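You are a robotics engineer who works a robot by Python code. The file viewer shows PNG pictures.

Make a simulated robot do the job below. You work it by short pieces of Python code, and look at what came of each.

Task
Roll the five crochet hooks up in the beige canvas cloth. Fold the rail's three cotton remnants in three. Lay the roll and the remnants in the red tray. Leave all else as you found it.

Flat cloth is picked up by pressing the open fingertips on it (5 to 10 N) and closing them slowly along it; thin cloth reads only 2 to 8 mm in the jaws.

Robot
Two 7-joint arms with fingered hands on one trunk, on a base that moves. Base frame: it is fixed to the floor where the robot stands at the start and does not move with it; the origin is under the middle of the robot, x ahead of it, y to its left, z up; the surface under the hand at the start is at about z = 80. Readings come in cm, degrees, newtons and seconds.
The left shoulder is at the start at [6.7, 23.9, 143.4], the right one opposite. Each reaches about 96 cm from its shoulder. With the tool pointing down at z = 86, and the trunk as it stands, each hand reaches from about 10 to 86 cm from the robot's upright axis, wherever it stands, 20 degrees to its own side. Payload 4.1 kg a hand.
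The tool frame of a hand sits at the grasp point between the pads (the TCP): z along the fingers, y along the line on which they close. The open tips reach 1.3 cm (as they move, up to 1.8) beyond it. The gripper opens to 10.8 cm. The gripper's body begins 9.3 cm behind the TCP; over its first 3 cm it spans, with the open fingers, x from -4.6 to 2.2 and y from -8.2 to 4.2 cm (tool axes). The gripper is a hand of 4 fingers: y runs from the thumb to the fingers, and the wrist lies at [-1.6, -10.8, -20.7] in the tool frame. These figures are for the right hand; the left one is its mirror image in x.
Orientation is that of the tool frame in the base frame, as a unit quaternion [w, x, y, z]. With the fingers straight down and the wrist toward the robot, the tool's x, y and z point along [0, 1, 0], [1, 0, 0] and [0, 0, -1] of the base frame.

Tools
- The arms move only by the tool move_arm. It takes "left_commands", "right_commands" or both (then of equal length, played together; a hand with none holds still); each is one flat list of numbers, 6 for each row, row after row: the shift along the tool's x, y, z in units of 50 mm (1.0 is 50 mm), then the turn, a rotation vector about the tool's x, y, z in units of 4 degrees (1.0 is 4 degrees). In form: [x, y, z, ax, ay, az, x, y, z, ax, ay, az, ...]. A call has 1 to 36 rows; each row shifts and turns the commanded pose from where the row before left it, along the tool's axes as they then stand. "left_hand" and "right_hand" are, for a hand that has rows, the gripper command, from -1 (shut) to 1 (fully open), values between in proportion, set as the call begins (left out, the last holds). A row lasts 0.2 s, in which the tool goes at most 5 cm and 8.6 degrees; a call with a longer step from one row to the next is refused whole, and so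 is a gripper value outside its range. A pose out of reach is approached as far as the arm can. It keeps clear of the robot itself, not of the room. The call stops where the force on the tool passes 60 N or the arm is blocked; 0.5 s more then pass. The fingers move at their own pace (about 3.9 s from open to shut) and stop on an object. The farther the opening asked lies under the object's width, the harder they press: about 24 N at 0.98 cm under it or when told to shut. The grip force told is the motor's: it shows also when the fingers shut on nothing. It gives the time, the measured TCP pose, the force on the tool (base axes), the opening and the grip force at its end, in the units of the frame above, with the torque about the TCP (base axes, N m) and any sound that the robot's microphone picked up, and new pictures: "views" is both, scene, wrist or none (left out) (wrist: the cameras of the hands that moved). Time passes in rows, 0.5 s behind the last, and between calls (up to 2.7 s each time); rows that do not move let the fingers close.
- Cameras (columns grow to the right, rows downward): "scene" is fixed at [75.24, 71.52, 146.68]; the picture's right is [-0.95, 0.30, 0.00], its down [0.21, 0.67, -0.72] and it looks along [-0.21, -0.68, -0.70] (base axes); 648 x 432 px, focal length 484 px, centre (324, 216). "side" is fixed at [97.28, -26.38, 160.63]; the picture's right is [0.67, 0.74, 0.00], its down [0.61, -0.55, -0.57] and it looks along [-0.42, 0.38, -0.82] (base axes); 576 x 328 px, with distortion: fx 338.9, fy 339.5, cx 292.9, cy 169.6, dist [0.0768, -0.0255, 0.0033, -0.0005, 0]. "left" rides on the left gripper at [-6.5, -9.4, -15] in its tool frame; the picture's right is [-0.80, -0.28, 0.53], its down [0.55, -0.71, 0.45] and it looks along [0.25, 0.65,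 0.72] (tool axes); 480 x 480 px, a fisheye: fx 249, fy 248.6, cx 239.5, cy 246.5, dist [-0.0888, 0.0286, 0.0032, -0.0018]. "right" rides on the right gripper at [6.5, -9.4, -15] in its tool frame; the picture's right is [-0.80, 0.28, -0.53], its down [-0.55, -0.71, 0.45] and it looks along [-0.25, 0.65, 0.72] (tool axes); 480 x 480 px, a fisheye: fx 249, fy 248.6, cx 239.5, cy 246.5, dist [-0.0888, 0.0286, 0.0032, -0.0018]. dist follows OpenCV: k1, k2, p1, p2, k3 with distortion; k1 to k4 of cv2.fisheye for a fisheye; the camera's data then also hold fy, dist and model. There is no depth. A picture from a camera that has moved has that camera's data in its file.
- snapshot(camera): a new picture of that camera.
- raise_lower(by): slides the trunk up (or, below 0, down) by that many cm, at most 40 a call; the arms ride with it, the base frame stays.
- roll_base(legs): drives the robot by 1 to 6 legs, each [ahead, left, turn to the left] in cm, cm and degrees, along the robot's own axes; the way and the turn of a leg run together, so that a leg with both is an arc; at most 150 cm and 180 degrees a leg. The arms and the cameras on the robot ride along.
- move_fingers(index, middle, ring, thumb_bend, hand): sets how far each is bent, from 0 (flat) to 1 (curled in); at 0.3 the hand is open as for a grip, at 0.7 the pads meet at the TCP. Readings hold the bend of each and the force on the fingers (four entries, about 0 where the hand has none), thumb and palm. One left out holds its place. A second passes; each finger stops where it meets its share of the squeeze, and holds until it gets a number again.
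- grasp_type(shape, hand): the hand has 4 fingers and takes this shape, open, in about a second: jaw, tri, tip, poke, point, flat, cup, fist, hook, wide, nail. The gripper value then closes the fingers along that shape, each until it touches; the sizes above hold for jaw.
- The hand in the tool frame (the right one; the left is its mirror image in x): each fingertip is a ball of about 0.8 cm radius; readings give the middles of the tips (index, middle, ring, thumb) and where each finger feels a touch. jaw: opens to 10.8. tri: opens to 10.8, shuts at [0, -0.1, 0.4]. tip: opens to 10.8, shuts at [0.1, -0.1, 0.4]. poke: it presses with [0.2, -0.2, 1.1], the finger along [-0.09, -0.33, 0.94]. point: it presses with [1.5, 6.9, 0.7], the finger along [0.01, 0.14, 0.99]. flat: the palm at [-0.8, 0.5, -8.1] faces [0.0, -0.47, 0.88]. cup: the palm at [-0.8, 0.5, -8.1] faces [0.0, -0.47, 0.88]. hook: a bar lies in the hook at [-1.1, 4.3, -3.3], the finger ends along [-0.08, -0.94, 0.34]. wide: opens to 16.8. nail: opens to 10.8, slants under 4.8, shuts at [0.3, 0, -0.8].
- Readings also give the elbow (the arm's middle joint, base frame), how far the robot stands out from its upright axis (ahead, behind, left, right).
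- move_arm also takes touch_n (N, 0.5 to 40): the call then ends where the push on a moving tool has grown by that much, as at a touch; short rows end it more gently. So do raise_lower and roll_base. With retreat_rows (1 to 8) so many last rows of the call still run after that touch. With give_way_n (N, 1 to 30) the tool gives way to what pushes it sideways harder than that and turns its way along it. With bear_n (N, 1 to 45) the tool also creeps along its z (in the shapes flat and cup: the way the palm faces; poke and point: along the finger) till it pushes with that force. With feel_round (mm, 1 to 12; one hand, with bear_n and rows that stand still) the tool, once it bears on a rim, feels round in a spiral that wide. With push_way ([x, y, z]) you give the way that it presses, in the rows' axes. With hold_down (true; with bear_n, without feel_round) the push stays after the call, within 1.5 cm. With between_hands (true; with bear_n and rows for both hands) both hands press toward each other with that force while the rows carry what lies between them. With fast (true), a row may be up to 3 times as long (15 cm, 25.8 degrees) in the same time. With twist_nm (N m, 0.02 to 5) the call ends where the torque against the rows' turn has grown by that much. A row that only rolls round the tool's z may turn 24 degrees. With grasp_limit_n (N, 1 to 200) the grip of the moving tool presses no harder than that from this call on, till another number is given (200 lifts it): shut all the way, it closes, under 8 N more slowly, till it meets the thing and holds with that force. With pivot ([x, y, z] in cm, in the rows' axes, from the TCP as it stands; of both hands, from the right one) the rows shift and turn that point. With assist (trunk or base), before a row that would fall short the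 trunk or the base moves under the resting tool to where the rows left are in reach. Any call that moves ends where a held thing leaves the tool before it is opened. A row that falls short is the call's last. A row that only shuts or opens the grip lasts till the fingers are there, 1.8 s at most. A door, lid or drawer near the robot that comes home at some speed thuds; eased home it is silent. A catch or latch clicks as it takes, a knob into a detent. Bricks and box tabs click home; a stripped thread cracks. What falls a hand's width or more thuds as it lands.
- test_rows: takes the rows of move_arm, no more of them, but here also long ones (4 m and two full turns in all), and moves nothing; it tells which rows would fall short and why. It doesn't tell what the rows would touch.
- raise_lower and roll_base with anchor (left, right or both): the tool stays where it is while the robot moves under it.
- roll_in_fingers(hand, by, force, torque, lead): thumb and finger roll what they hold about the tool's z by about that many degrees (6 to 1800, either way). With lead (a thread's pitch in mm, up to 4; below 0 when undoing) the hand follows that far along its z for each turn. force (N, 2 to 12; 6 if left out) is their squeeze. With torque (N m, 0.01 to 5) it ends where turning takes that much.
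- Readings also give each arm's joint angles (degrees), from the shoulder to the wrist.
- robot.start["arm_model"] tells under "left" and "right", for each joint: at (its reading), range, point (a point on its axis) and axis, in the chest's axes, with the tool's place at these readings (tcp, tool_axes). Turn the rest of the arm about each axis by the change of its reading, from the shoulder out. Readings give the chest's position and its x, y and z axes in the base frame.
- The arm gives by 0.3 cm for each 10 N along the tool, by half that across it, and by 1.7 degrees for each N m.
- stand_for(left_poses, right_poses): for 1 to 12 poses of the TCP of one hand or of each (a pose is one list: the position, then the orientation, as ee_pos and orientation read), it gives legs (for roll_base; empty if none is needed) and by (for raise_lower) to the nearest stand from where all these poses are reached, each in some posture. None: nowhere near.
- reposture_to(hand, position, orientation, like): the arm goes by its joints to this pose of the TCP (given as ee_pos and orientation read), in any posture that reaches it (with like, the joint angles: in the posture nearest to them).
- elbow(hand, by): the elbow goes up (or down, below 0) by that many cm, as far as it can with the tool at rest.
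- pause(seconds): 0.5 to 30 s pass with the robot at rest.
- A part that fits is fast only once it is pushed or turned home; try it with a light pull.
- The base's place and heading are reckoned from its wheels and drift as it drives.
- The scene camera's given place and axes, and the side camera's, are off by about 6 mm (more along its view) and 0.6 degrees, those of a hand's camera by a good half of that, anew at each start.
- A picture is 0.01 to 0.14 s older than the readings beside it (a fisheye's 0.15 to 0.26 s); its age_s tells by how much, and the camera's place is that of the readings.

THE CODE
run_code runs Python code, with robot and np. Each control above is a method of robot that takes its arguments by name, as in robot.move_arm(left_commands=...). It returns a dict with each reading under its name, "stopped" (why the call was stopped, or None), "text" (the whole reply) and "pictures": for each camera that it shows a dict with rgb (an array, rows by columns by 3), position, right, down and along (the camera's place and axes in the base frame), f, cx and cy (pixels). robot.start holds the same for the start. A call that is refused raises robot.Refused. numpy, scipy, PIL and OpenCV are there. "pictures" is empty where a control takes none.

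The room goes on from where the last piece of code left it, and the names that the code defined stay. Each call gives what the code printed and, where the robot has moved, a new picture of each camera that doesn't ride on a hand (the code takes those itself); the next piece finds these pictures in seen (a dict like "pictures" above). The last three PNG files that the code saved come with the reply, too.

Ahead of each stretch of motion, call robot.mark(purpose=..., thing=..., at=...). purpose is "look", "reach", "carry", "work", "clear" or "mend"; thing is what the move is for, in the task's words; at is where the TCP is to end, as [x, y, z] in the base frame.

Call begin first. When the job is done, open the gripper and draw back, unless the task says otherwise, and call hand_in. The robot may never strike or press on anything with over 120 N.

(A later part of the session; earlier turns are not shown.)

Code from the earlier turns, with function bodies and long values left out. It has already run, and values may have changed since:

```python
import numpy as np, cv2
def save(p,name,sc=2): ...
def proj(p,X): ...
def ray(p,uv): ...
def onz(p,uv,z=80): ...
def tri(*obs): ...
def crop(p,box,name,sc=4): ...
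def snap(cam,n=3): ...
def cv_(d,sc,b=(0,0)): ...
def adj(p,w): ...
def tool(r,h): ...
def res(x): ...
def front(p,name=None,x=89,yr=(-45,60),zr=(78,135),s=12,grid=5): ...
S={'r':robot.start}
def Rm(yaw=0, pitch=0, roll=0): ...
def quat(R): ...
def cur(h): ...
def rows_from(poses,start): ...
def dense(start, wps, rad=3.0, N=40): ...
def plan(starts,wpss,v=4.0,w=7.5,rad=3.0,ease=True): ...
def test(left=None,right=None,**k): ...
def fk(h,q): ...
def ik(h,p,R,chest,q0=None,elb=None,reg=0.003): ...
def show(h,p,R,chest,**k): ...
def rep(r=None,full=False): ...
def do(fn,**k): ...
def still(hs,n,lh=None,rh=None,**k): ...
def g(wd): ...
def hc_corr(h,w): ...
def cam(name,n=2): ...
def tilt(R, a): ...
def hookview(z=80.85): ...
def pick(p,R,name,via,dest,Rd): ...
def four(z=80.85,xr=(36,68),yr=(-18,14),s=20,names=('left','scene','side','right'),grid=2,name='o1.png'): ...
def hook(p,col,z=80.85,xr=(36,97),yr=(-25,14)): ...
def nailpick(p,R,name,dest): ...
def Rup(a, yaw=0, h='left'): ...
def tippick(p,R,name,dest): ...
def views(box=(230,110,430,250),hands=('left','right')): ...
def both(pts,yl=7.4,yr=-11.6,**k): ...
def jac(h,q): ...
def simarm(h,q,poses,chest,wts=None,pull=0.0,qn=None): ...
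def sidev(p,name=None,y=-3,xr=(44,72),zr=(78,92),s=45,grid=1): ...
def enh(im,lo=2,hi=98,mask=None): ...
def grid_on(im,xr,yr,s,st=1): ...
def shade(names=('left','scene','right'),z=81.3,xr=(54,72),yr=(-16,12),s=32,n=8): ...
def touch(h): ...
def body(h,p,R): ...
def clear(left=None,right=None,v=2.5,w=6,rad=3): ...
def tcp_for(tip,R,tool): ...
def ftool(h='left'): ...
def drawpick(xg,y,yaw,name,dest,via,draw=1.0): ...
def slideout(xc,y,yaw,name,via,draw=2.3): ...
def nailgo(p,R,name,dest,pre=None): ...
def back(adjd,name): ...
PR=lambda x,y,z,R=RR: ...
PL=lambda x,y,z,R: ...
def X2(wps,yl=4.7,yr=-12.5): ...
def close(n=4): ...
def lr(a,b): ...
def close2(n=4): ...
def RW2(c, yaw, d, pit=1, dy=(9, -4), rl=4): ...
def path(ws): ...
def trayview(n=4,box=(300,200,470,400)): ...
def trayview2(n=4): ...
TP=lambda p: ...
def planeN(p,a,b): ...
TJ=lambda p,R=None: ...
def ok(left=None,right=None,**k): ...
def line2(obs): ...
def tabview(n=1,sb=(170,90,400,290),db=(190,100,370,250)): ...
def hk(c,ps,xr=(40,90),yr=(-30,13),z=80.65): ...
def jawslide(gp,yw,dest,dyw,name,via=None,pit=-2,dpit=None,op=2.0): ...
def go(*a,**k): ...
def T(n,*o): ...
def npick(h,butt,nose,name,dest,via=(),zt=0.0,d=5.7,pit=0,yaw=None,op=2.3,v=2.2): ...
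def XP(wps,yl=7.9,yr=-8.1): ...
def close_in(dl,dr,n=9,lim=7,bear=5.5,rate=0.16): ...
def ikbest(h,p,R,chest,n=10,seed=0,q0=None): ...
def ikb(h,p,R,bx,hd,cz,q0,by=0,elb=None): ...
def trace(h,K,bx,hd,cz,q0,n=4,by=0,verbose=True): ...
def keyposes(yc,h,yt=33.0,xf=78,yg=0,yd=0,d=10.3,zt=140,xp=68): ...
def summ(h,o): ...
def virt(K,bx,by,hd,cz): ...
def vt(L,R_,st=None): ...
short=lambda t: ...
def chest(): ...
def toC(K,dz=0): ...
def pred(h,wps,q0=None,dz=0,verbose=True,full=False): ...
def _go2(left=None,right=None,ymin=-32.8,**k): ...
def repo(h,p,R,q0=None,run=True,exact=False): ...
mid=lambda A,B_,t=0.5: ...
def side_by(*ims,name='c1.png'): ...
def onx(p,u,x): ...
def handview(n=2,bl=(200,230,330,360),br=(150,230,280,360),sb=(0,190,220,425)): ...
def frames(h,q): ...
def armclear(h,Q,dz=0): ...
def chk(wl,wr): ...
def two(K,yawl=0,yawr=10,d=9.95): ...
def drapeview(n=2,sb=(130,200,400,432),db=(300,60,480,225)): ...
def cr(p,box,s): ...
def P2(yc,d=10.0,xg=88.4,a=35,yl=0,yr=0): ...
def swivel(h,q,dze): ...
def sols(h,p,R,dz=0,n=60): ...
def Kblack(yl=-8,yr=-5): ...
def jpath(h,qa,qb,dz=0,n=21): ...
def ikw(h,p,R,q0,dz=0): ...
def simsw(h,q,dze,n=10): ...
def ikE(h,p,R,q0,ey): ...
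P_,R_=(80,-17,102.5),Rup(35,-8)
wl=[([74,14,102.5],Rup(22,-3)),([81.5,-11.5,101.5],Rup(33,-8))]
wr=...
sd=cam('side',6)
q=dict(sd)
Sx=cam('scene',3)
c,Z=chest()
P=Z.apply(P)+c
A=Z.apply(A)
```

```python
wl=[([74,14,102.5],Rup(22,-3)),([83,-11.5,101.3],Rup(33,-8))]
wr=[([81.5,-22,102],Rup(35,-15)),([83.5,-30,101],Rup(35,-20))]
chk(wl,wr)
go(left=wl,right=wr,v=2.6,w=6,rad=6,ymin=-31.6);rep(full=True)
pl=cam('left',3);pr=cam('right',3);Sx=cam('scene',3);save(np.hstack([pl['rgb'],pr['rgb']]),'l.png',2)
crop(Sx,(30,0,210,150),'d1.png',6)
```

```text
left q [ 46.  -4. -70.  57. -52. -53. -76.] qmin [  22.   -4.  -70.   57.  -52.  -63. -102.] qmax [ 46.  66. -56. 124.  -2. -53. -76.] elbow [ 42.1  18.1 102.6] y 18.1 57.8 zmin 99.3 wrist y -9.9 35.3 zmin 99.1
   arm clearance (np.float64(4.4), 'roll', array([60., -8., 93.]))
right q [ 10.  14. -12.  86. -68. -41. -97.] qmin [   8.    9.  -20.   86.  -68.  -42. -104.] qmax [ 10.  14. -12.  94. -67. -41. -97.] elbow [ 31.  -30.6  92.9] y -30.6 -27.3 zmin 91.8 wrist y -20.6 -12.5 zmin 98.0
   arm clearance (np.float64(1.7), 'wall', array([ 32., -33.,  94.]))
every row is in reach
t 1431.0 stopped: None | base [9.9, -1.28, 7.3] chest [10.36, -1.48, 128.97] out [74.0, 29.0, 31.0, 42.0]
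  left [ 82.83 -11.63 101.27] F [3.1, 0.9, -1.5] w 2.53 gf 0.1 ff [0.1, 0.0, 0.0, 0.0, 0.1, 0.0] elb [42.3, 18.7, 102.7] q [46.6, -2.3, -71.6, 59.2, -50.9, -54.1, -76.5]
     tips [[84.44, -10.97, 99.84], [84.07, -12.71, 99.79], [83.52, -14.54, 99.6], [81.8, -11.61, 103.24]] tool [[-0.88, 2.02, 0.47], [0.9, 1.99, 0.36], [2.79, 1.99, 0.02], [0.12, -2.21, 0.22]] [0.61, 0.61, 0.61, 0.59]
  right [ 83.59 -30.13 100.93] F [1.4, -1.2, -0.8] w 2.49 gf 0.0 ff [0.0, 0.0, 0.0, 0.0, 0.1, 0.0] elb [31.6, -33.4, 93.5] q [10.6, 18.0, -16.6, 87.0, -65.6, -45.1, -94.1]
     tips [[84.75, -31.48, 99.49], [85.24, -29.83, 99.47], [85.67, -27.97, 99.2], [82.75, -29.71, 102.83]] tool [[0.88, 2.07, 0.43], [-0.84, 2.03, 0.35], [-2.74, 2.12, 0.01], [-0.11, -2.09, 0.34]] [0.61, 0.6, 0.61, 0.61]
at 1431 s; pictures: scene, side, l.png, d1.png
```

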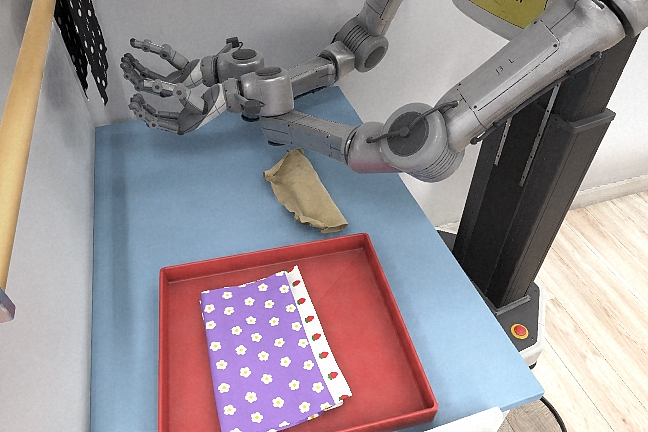

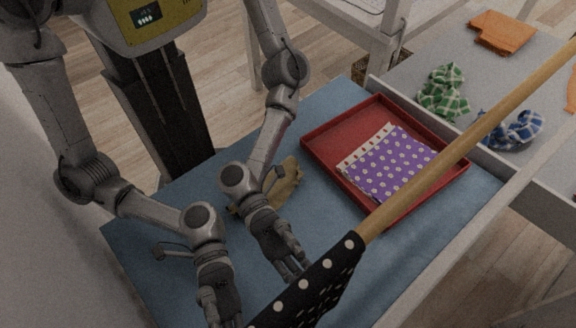

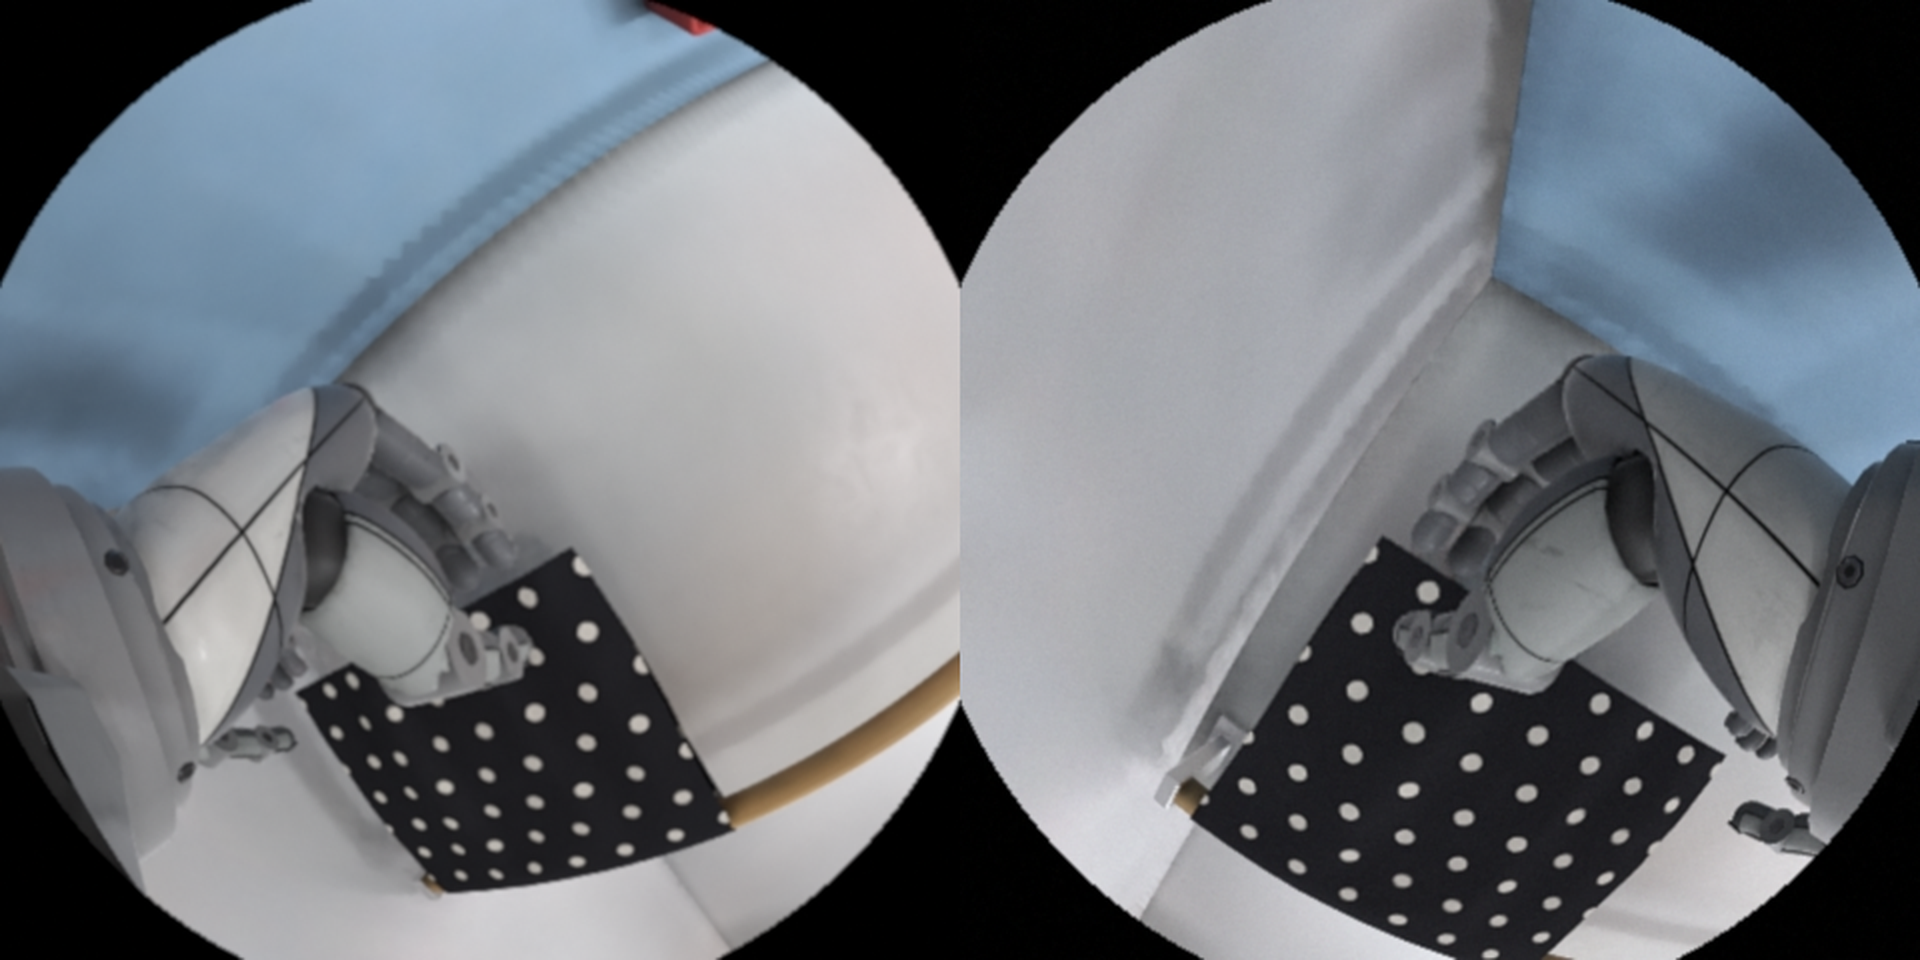

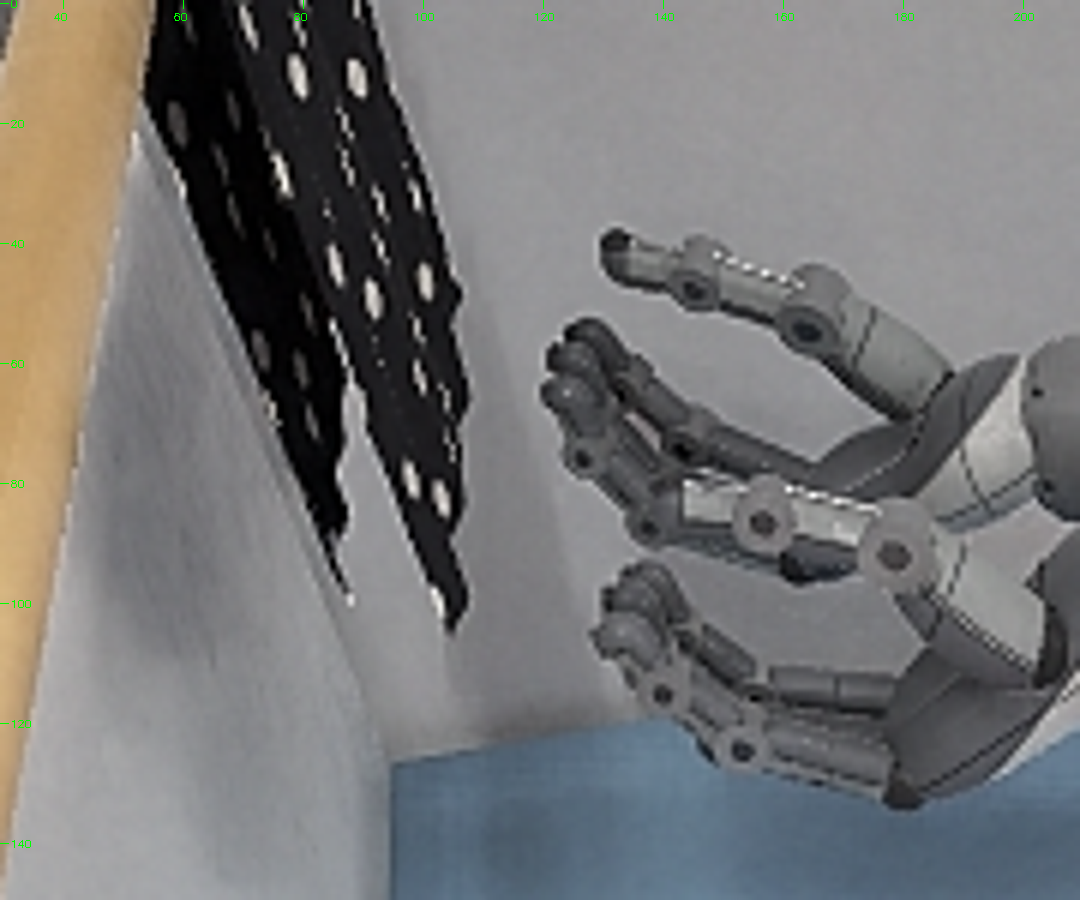

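```python
print('L corner',tri((pl,(286.3,273.7)),(pr,(382.5,378)),(Sx,(104.5,105.3))))
print('R corner',tri((pl,(148.2,346.2)),(pr,(210.5,267.5))))
print('dots',tri((pl,(263.7,298.7)),(pr,(363.3,377.3))),tri((pl,(164.5,345.7)),(pr,(234,296))),tri((pl,(175.7,340)),(pr,(234,296))),tri((pl,(240.5,310.5)),(pr,(342.5,365))))
print('back L',[onx(Sx,(88,100),x).round(1) for x in(91,91.5,92,92.5)])
r=do('elbow',hand='right',by=-3.0);rep()
```

```text
L corner (array([ 88.95,  -9.6 , 101.43]), [0.11, 0.11, 0.09])
R corner (array([ 89.21, -34.12, 100.65]), [0.13, 0.13])
dots (array([ 88.66, -12.85, 102.38]), [0.09, 0.09]) (array([ 89.39, -30.65, 101.73]), [0.11, 0.11]) (array([ 92.03, -30.64, 101.89]), [0.09, 0.09]) (array([ 89.19, -16.21, 102.26]), [0.11, 0.11])
back L [array([ 91. ,  -9.2, 103. ]), array([ 91.5, -11.8, 101.7]), array([ 92. , -14.3, 100.3]), array([ 92.5, -16.8,  98.9])]
t 1432.1 stopped: None | base [9.9, -1.28, 7.3] chest [10.36, -1.48, 128.98] out [74.0, 29.0, 31.0, 41.0]
  left [ 82.81 -11.67 101.32] F [2.7, 2.1, -1.5] w 2.53 gf 0.1 ff [0.1, 0.1, 0.1, 0.0, 0.1, 0.1] elb [42.3, 18.7, 102.7] q [46.6, -2.3, -71.6, 59.2, -50.9, -54.2, -76.6]
  right [ 83.53 -30.17 100.93] F [1.3, -0.1, -1.0] w 2.49 gf 0.0 ff [0.1, 0.0, 0.0, 0.0, 0.1, 0.0] elb [29.7, -25.8, 91.8] q [9.4, 4.9, -2.1, 86.6, -72.6, -32.5, -103.0]
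at 1432 s; pictures: scene, side
```

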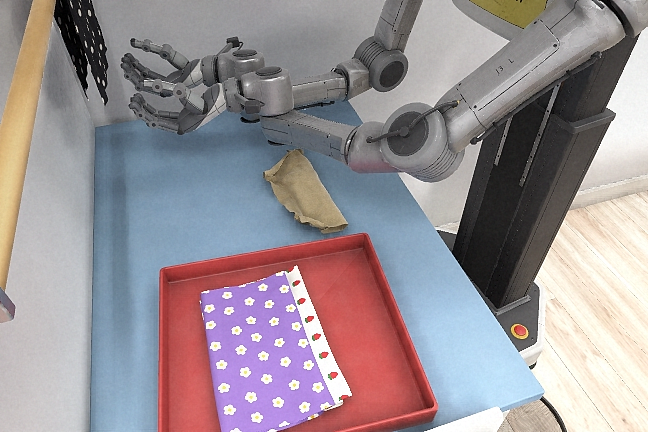

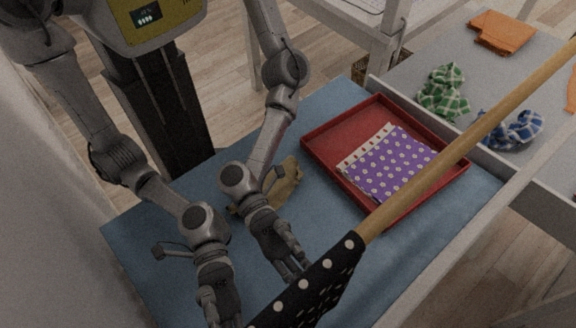

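```python
RL_=Rup(34,-5);RR_=Rup(35,-15)
wl=[([86.2,-11.85,101.25],RL_),([88.45,-11.85,101.25],RL_),([88.45,-11.85,103.6],RL_)]
wr=[([86.6,-31.8,100.6],RR_),([89.15,-31.8,100.6],RR_),([89.15,-31.8,102.95],RR_)]
chk(wl,wr)
go(left=wl,right=wr,v=1.8,w=4,rad=0.7,ymin=-30.5);rep(full=True)
pl,pr,Sx=handview(sb=(30,0,210,150))
```

```text
left q [ 54.  -8. -69.  43. -50. -50. -70.] qmin [ 48.  -8. -71.  41. -53. -54. -75.] qmax [ 54.  -3. -69.  56. -50. -50. -67.] elbow [ 44.9  14.4 106.5] y 14.1 17.7 zmin 103.2 wrist y -11.4 -10.3 zmin 98.6
   arm clearance (np.float64(4.3), 'roll', array([62., -9., 92.]))
right q [  16.   10.   -1.   80.  -64.  -28. -106.] qmin [  10.    6.   -2.   79.  -72.  -31. -106.] qmax [ 16.  10.  -1.  85. -64. -25. -99.] elbow [ 34.8 -28.5  93.6] y -28.5 -26.6 zmin 92.0 wrist y -24.2 -21.7 zmin 97.6
   arm clearance (np.float64(3.7), 'wall', array([ 35., -31.,  94.]))
every row is in reach
t 1433.6 stopped: None | base [9.9, -1.28, 7.3] chest [10.4, -1.5, 128.94] out [79.0, 29.0, 32.0, 43.0]
  left [ 88.46 -11.84 103.58] F [2.6, 1.6, -3.6] w 2.53 gf 0.0 ff [0.0, 0.1, 0.0, 0.0, 0.0, 0.0] elb [47.7, 16.0, 110.0] q [62.5, -3.7, -87.4, 47.5, -33.7, -57.8, -62.9]
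     tips [[90.05, -11.1, 102.17], [89.79, -12.86, 102.13], [89.35, -14.72, 101.95], [87.4, -11.87, 105.53]] tool [[-0.88, 2.02, 0.47], [0.9, 1.99, 0.36], [2.79, 1.99, 0.02], [0.12, -2.21, 0.22]] [0.61, 0.61, 0.61, 0.59]
  right [ 89.13 -31.74 102.85] F [0.8, -0.4, -2.7] w 2.49 gf 0.1 ff [0.0, 0.0, 0.1, 0.1, 0.0, 0.0] elb [34.8, -30.7, 94.01] q [15.7, 14.2, -6.0, 81.1, -62.6, -31.3, -102.1]
     tips [[90.39, -32.99, 101.4], [90.75, -31.3, 101.39], [91.03, -29.41, 101.13], [88.27, -31.4, 104.76]] tool [[0.88, 2.07, 0.43], [-0.84, 2.03, 0.35], [-2.74, 2.12, 0.01], [-0.11, -2.09, 0.34]] [0.61, 0.6, 0.61, 0.61]
at 1434 s; pictures: scene, side, c1.png, c2.png, l.png
```

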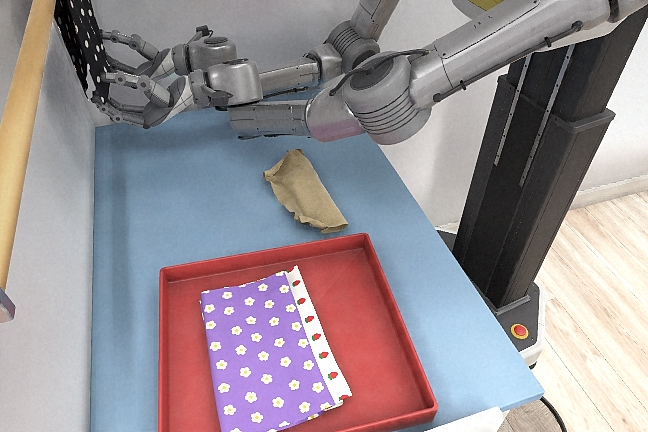

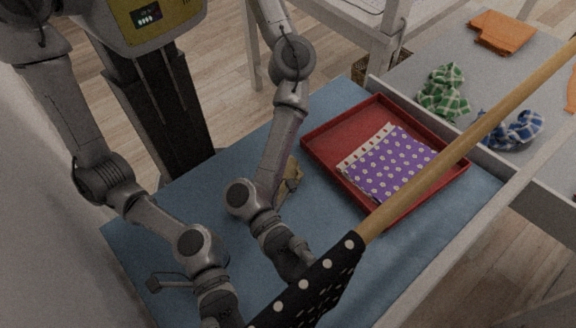

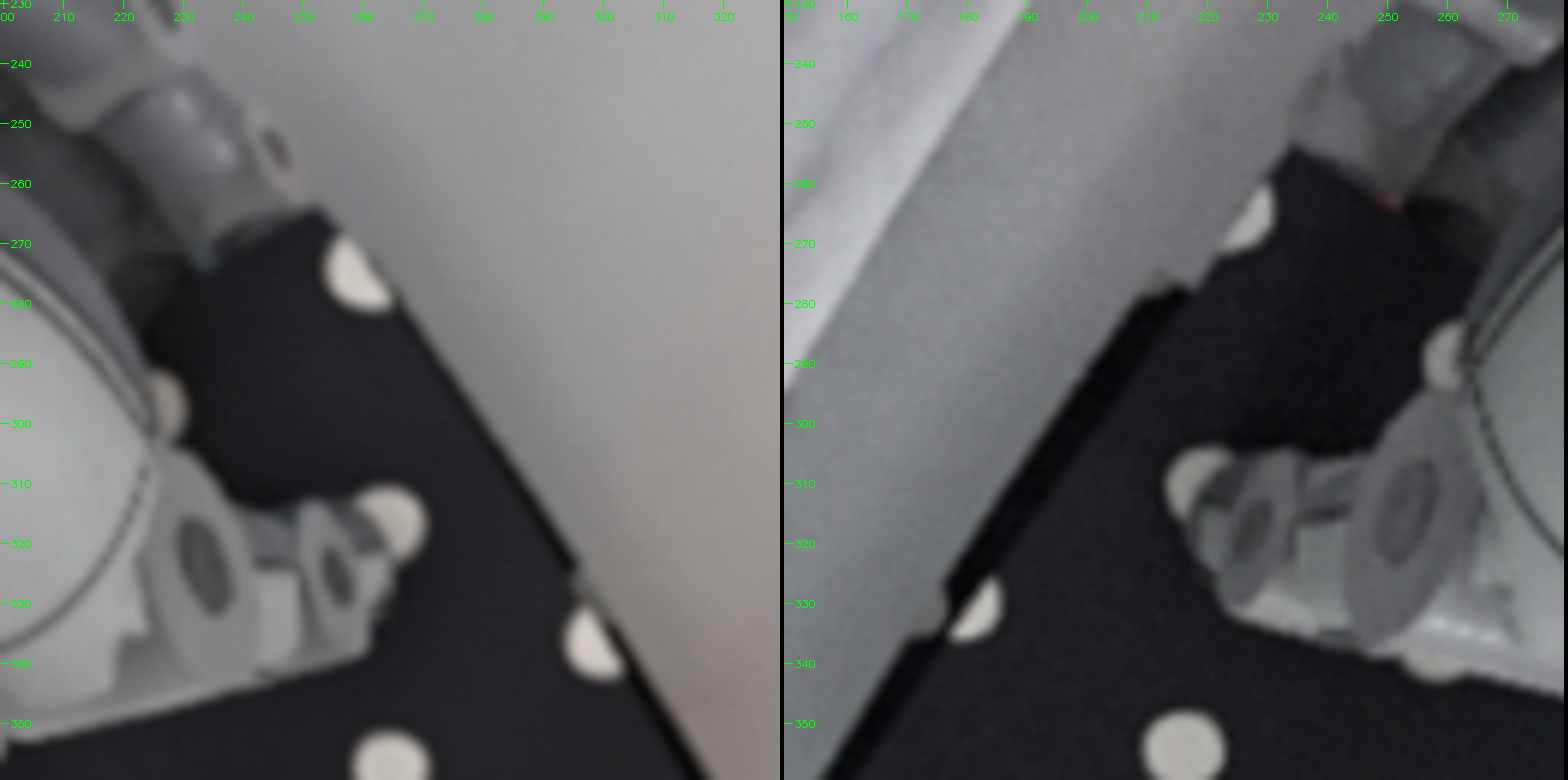

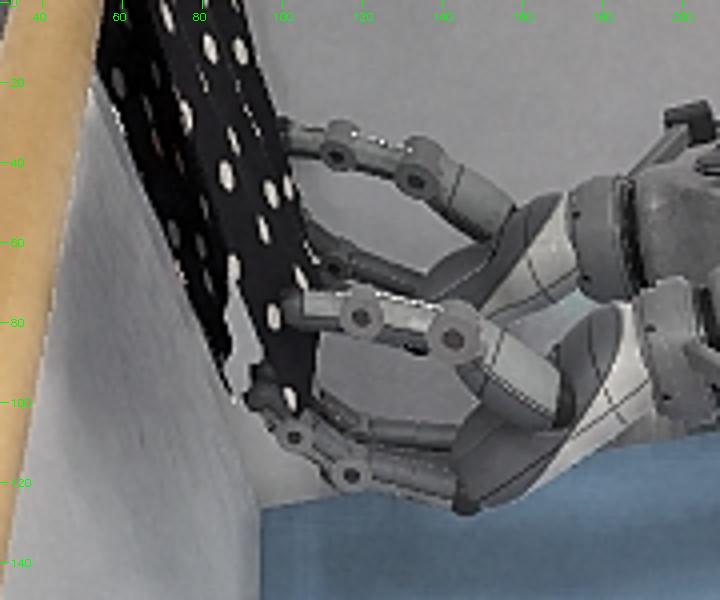

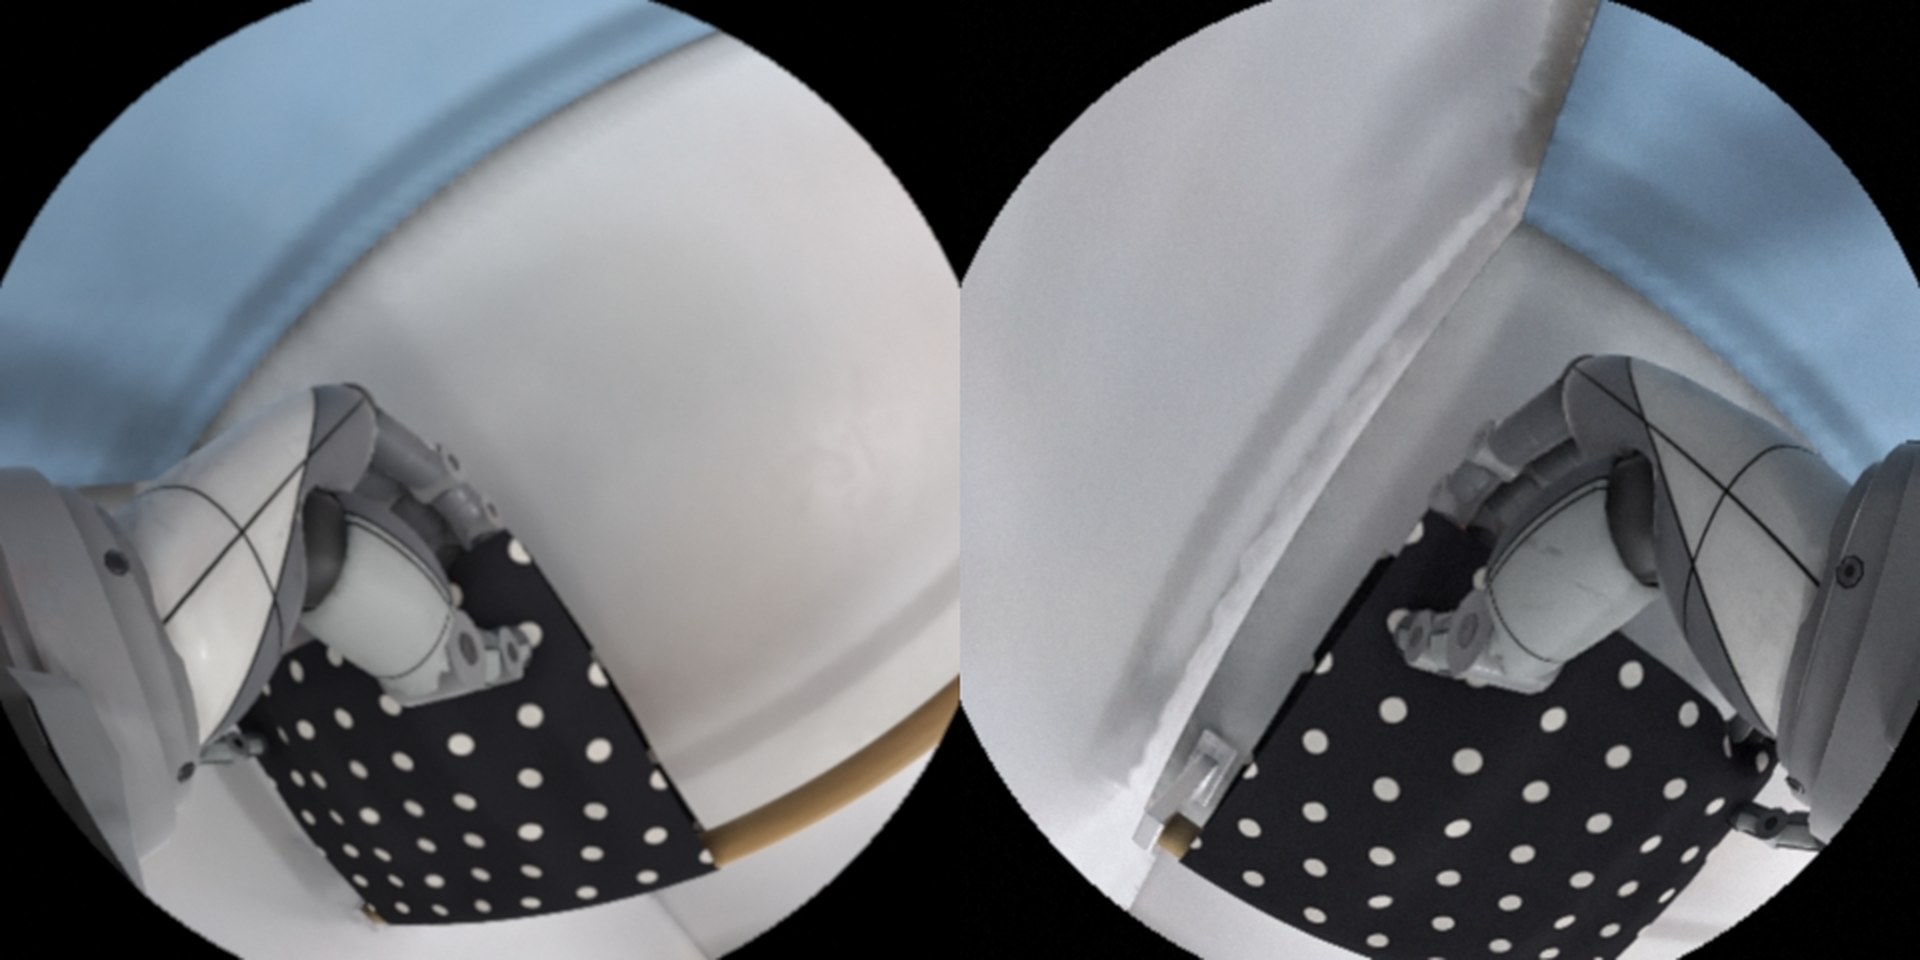

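```python
still(['left','right'],5,lh=-1,rh=-1,grasp_limit_n=12);rep()
assert S['r']['right_elbow'][1]>-32.2
robot.mark(purpose='carry',thing='black dotted cotton remnant',at=[82.5,22,125.5])
wl=[([85.0,-9.3,104.9],Rup(34,-4))];wr=[([85.4,-29.2,104.5],Rup(35,-15))]
l2,r2=two([(80.5,-14.5,111,35)],yawl=-2,yawr=-13,d=9.95)
chk(wl+l2,wr+r2)
go(left=wl,right=wr,v=1.3,w=4,ymin=-31.5);rep(full=True)
pl=cam('left',1);pr=cam('right',1);save(np.hstack([pl['rgb'],pr['rgb']]),'l.png',2)
chk(l2,r2)
```

```text
t 1436.8 stopped: None | base [9.9, -1.28, 7.3] chest [10.42, -1.5, 128.94] out [78.0, 29.0, 32.0, 42.0]
  left [ 88.46 -11.87 103.57] F [2.5, 1.8, -3.5] w 0.0 gf 12.4 ff [0.0, 0.0, 0.0, 0.1, 0.0, 0.0] elb [47.6, 16.0, 110.0] q [62.4, -3.8, -87.4, 47.5, -33.8, -57.8, -62.9]
  right [ 89.18 -31.78 102.88] F [-0.2, -1.0, -2.0] w 0.0 gf 12.4 ff [0.0, 0.0, 0.0, 0.0, 0.0, 0.0] elb [34.8, -30.7, 94.01] q [15.8, 14.2, -5.9, 81.1, -62.6, -31.3, -102.1]
left q [ 58.  12. -82.  85. -32. -76. -79.] qmin [ 58.  -2. -87.  52. -34. -76. -79.] qmax [ 62.  12. -82.  85. -32. -60. -65.] elbow [ 48.1  26.8 109.4] y 17.2 26.8 zmin 109.0 wrist y -10.9 -5.4 zmin 101.4
   arm clearance (np.float64(7.2), 'roll', array([64., -8., 95.]))
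right q [  11.   11.  -15.  107.  -50.  -48. -124.] qmin [  11.   11.  -15.   83.  -61.  -48. -124.] qmax [  15.   14.   -7.  107.  -50.  -33. -104.] elbow [ 31.1 -28.9  92.3] y -30.6 -28.9 zmin 92.3 wrist y -23.5 -17.7 zmin 100.4
   arm clearance (np.float64(1.7), 'wall', array([ 35., -33.,  94.]))
every row is in reach
t 1438.8 stopped: None | base [9.9, -1.28, 7.3] chest [10.39, -1.48, 128.98] out [75.0, 29.0, 31.0, 40.0]
  left [ 85.01  -9.25 104.92] F [2.5, 1.1, -2.8] w 0.0 gf 11.8 ff [0.0, 0.0, 0.0, 0.1, 0.1, 0.0] elb [48.5, 20.9, 110.2] q [62.0, 3.6, -89.5, 63.9, -30.7, -67.2, -67.4]
     tips [[85.43, -8.36, 104.99], [85.39, -10.3, 104.92], [84.82, -11.99, 104.91], [84.88, -9.22, 105.89]] tool [[-0.92, 0.15, 0.33], [1.02, 0.25, 0.38], [2.75, -0.01, 0.01], [-0.03, -0.88, 0.43]] [0.7, 0.71, 0.72, 0.7]
  right [ 85.42 -29.24 104.52] F [0.3, -0.7, -0.6] w 0.0 gf 11.7 ff [0.1, 0.0, 0.0, 0.1, 0.0, 0.0] elb [32.1, -30.0, 93.0] q [12.0, 12.5, -9.1, 90.8, -58.6, -37.0, -109.7]
     tips [[85.53, -30.22, 104.67], [85.98, -28.46, 104.82], [86.07, -26.62, 104.5], [85.25, -29.23, 105.61]] tool [[0.92, 0.08, 0.38], [-0.9, -0.06, 0.45], [-2.7, -0.02, -0.05], [0.04, -0.99, 0.48]] [0.7, 0.71, 0.72, 0.7]
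left q [ 61.  13. -86.  85. -29. -78. -76.] qmin [ 61.   5. -89.  67. -30. -78. -76.] qmax [ 62.  13. -86.  85. -29. -69. -69.] elbow [ 49.   26.9 111.1] y 21.7 26.9 zmin 110.3 wrist y -8.7 -5.4 zmin 103.1
   arm clearance (np.float64(8.7), 'roll', array([61., -6., 97.]))
right q [  11.   11.  -15.  107.  -50.  -49. -124.] qmin [  11.   11.  -15.   93.  -57.  -49. -124.] qmax [  12.   12.  -10.  107.  -50.  -38. -112.] elbow [ 31.1 -29.   92.4] y -30.0 -29.0 zmin 92.4 wrist y -21.1 -17.7 zmin 102.6
   arm clearance (np.float64(2.3), 'wall', array([ 33., -33.,  94.]))
every row is in reach
at 1440 s; pictures: scene, side, l.png
```

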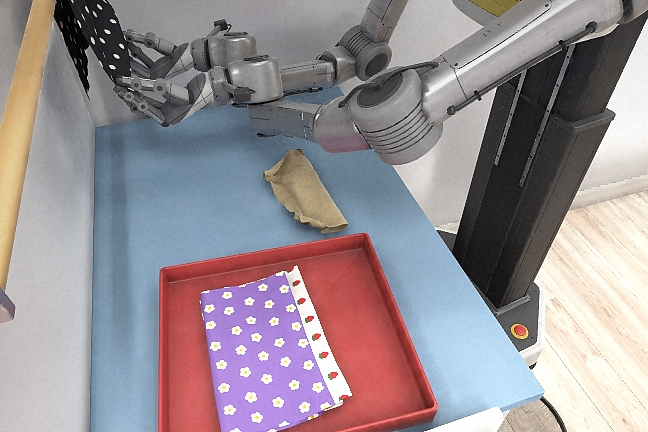

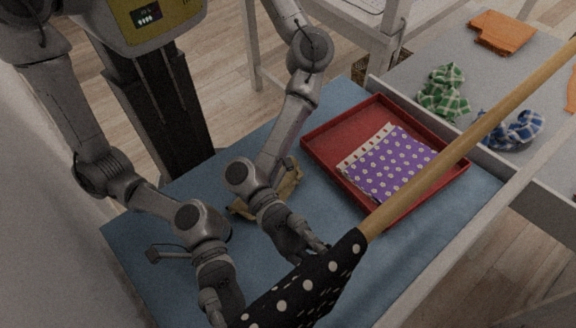

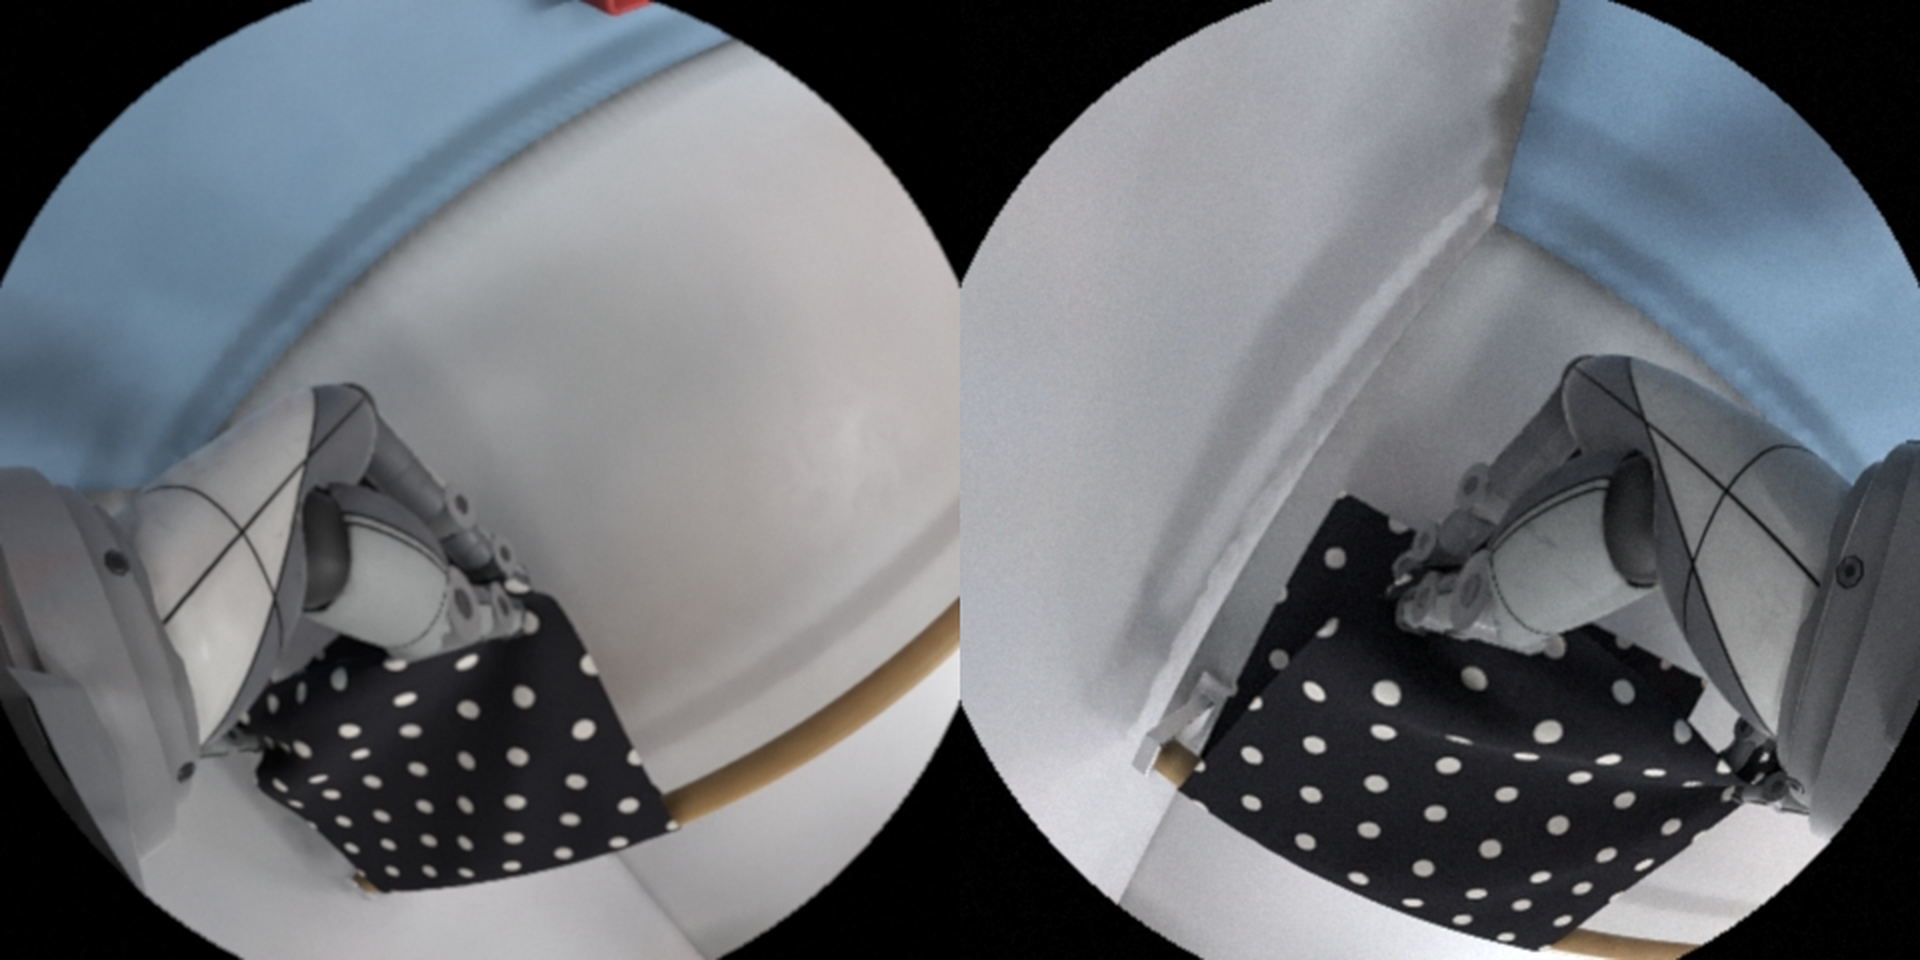

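```python
def two2(K,d=9.95):
    return [([x,y+d,z],Rup(a,yl)) for x,y,z,a,yl,yr in K],[([x,y-d,z],Rup(a,yr)) for x,y,z,a,yl,yr in K]
K=[(80.5,-14,111,35,-2,-14),(77.5,-8.5,125,36,0,-12),(75,-2,141,36,0,-6),(72.5,6,158,34,0,0)]
wl,wr=two2(K);chk(wl,wr)
l3,r3=two2([(77.5,20,148,22,0,4),(82,30,136,14,0,8),(82.5,32,125.6,10,0,8),(73.8,31.9,119.5,9,0,9),(64.7,31.7,110,1,0,11),(80,31.6,95,-15,0,8),(69.3,31.8,87.2,-40,0,6)])
print(short(vt(wl+l3,wr+r3)))
Q,E,Wr=pred('right',wr,full=True);print(E[::2].round(1).tolist())
```

```text
left q [  87.   46.  -43.  124.   24.  -96. -111.] qmin [  61.    5.  -89.   67.  -30.  -96. -111.] qmax [ 87.  46. -43. 126.  24. -69. -69.] elbow [ 48.6  42.6 136.4] y 21.8 42.6 zmin 110.3 wrist y -8.6 14.3 zmin 103.2
   arm clearance (np.float64(8.7), 'roll', array([61., -6., 97.]))
right q [  79.   -3.  -11.  113.  -29. -109. -163.] qmin [  11.   -3.  -20.   93.  -57. -109. -163.] qmax [  79.   12.  -10.  126.  -29.  -39. -112.] elbow [ 55.9  -7.  122.9] y -29.9 -7.0 zmin 92.4 wrist y -21.0 -2.3 zmin 102.6
   arm clearance (np.float64(2.4), 'wall', array([ 33., -33.,  94.]))
every row is in reach
every row is in reach
right q [  79.   -3.  -11.  113.  -29. -109. -163.] qmin [  11.   -3.  -20.   93.  -57. -109. -163.] qmax [  79.   12.  -10.  126.  -29.  -39. -112.] elbow [ 55.9  -7.  122.9] y -29.9 -7.0 zmin 92.4 wrist y -21.0 -2.3 zmin 102.6
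[[32.0, -29.9, 92.8], [31.4, -28.9, 92.5], [31.9, -27.8, 92.5], [33.9, -26.8, 93.1], [36.4, -25.3, 94.0], [39.4, -23.5, 95.5], [42.7, -21.4, 97.5], [46.0, -19.1, 100.3], [49.1, -16.7, 103.8], [51.7, -14.1, 107.8], [53.8, -11.6, 112.3], [55.1, -9.4, 117.0], [55.8, -7.4, 121.7]]
at 1443 s; pictures: scene, side
```

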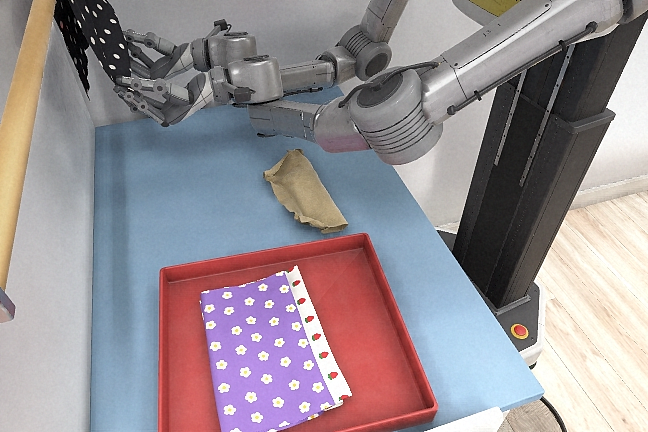

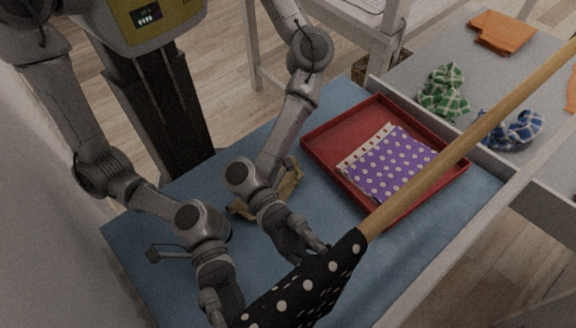

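```python
K=[(80.5,-14.3,111,35,-2,-14),(77.5,-10,125,36,0,-12),(75,-6,141,36,0,-6),(71.5,0,158.5,34,0,0)]
wl,wr=two2(K)
go(left=wl,right=wr,v=2.4,w=4,rad=5,ymin=-30.5);rep()
Sx=cam('scene',1);pl=cam('left',1);pr=cam('right',1);save(np.hstack([pl['rgb'],pr['rgb']]),'l.png',2)
```

```text
t 1452.5 stopped: None | base [9.9, -1.28, 7.3] chest [10.43, -1.27, 129.02] out [64.0, 29.0, 40.0, 31.0]
  left [ 71.39  10.3  158.47] F [1.6, 2.3, -3.8] w 0.0 gf 11.6 ff [0.1, 0.0, 0.1, 0.0, 0.0, 0.1] elb [51.3, 36.6, 137.3] q [91.4, 36.3, -44.7, 122.5, 20.5, -103.3, -109.9]
  right [ 71.17  -9.71 158.44] F [-0.5, 0.8, -1.3] w 0.0 gf 12.1 ff [0.1, 0.0, 0.0, 0.0, 0.1, 0.1] elb [57.8, -11.3, 124.1] q [78.9, 4.2, -8.9, 121.5, -22.3, -115.9, -164.9]
at 1453 s; pictures: scene, side, l.png
```

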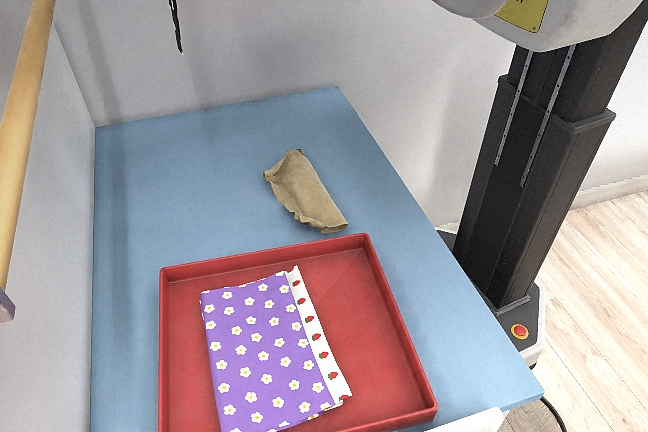

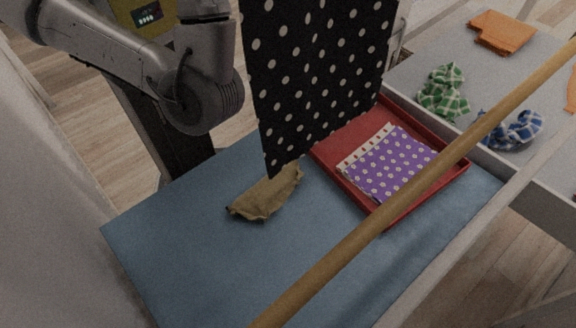

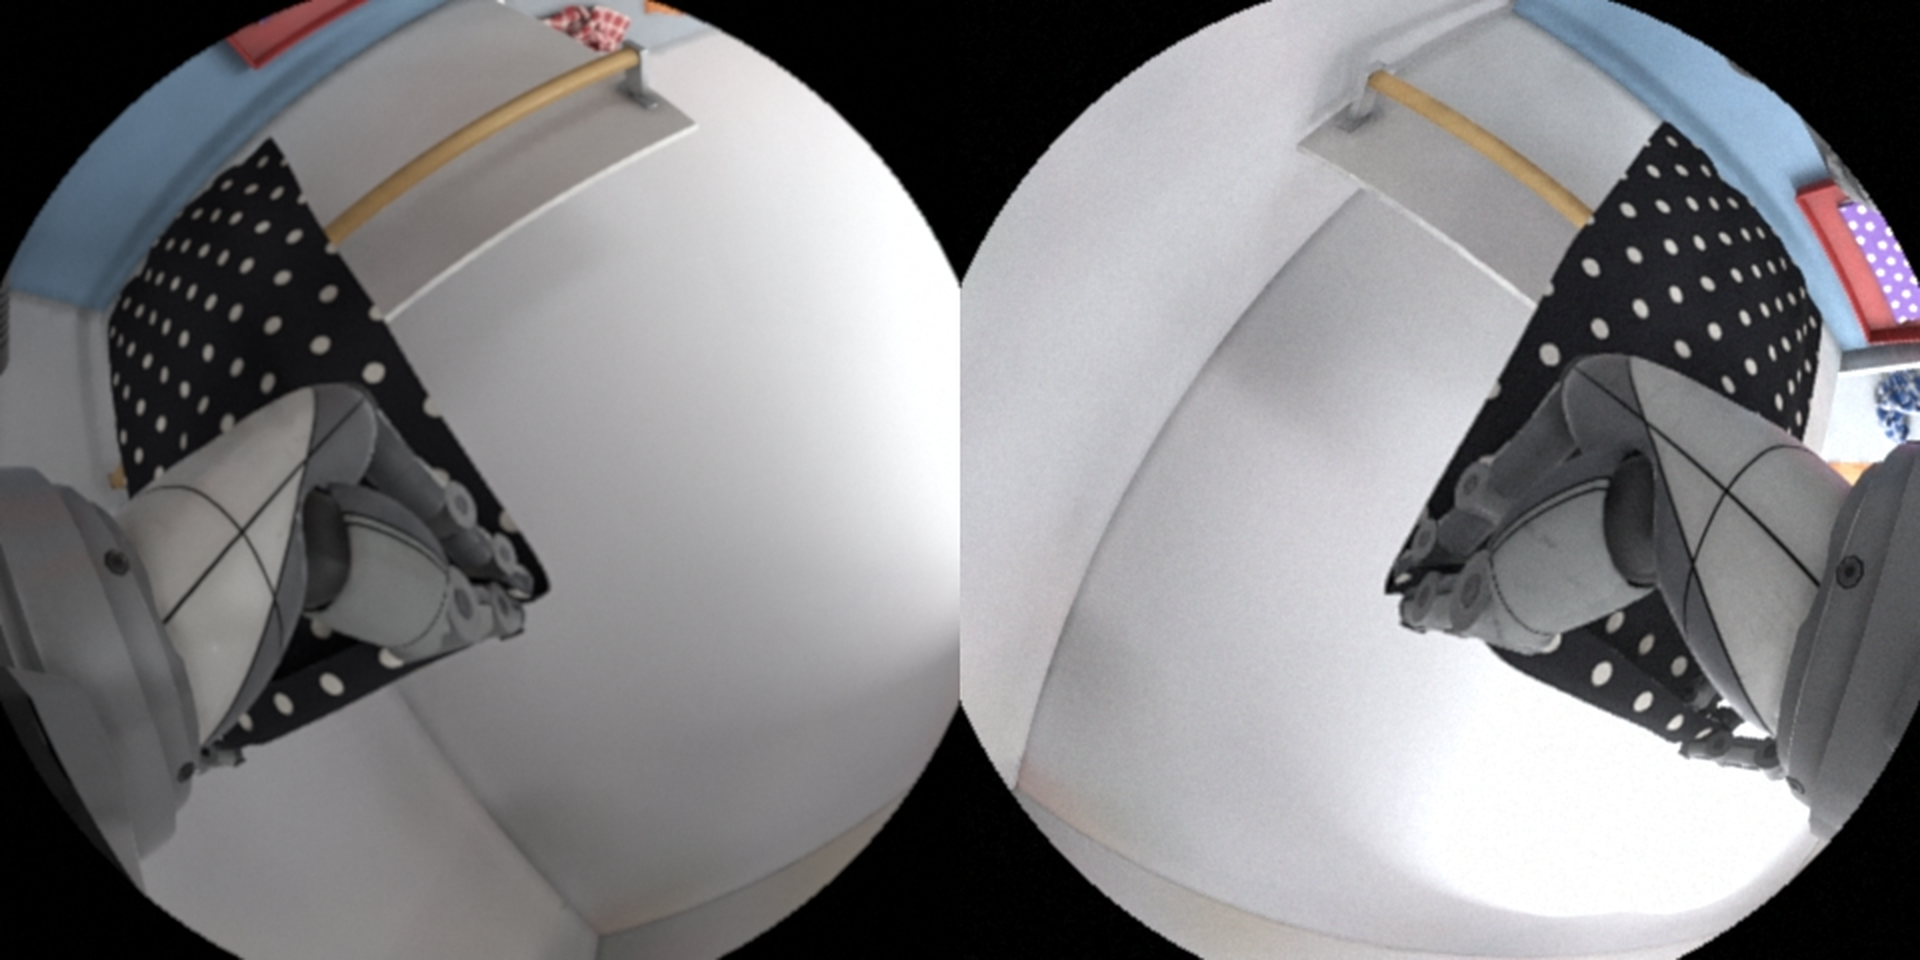

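```python
Sx=cam('scene',3);sd=cam('side',6);pl=cam('left',2);pr=cam('right',2)
print('L bottom',tri((pl,(136,68.5)),(sd,(379,91))),'R bottom',tri((pr,(353,61)),(sd,(269.5,178.5))))
print(tri((pl,(136,68.5)),(Sx,(182,53))))
q=dict(sd);q['rgb']=np.clip((sd['rgb']/255.)**0.7*300,0,255).astype(np.uint8)
side_by(cr(Sx,(180,250,370,432),5),cr(q,(325,110,455,215),8),name='d1.png')
```

```text
L bottom (array([ 74.96,  12.23, 122.02]), [0.26, 0.26]) R bottom (array([ 75.02, -11.83, 119.85]), [0.24, 0.24])
(array([ 75.38,  12.46, 119.71]), [1.09, 1.09])
at 1456 s; pictures: t.png, d1.png
```

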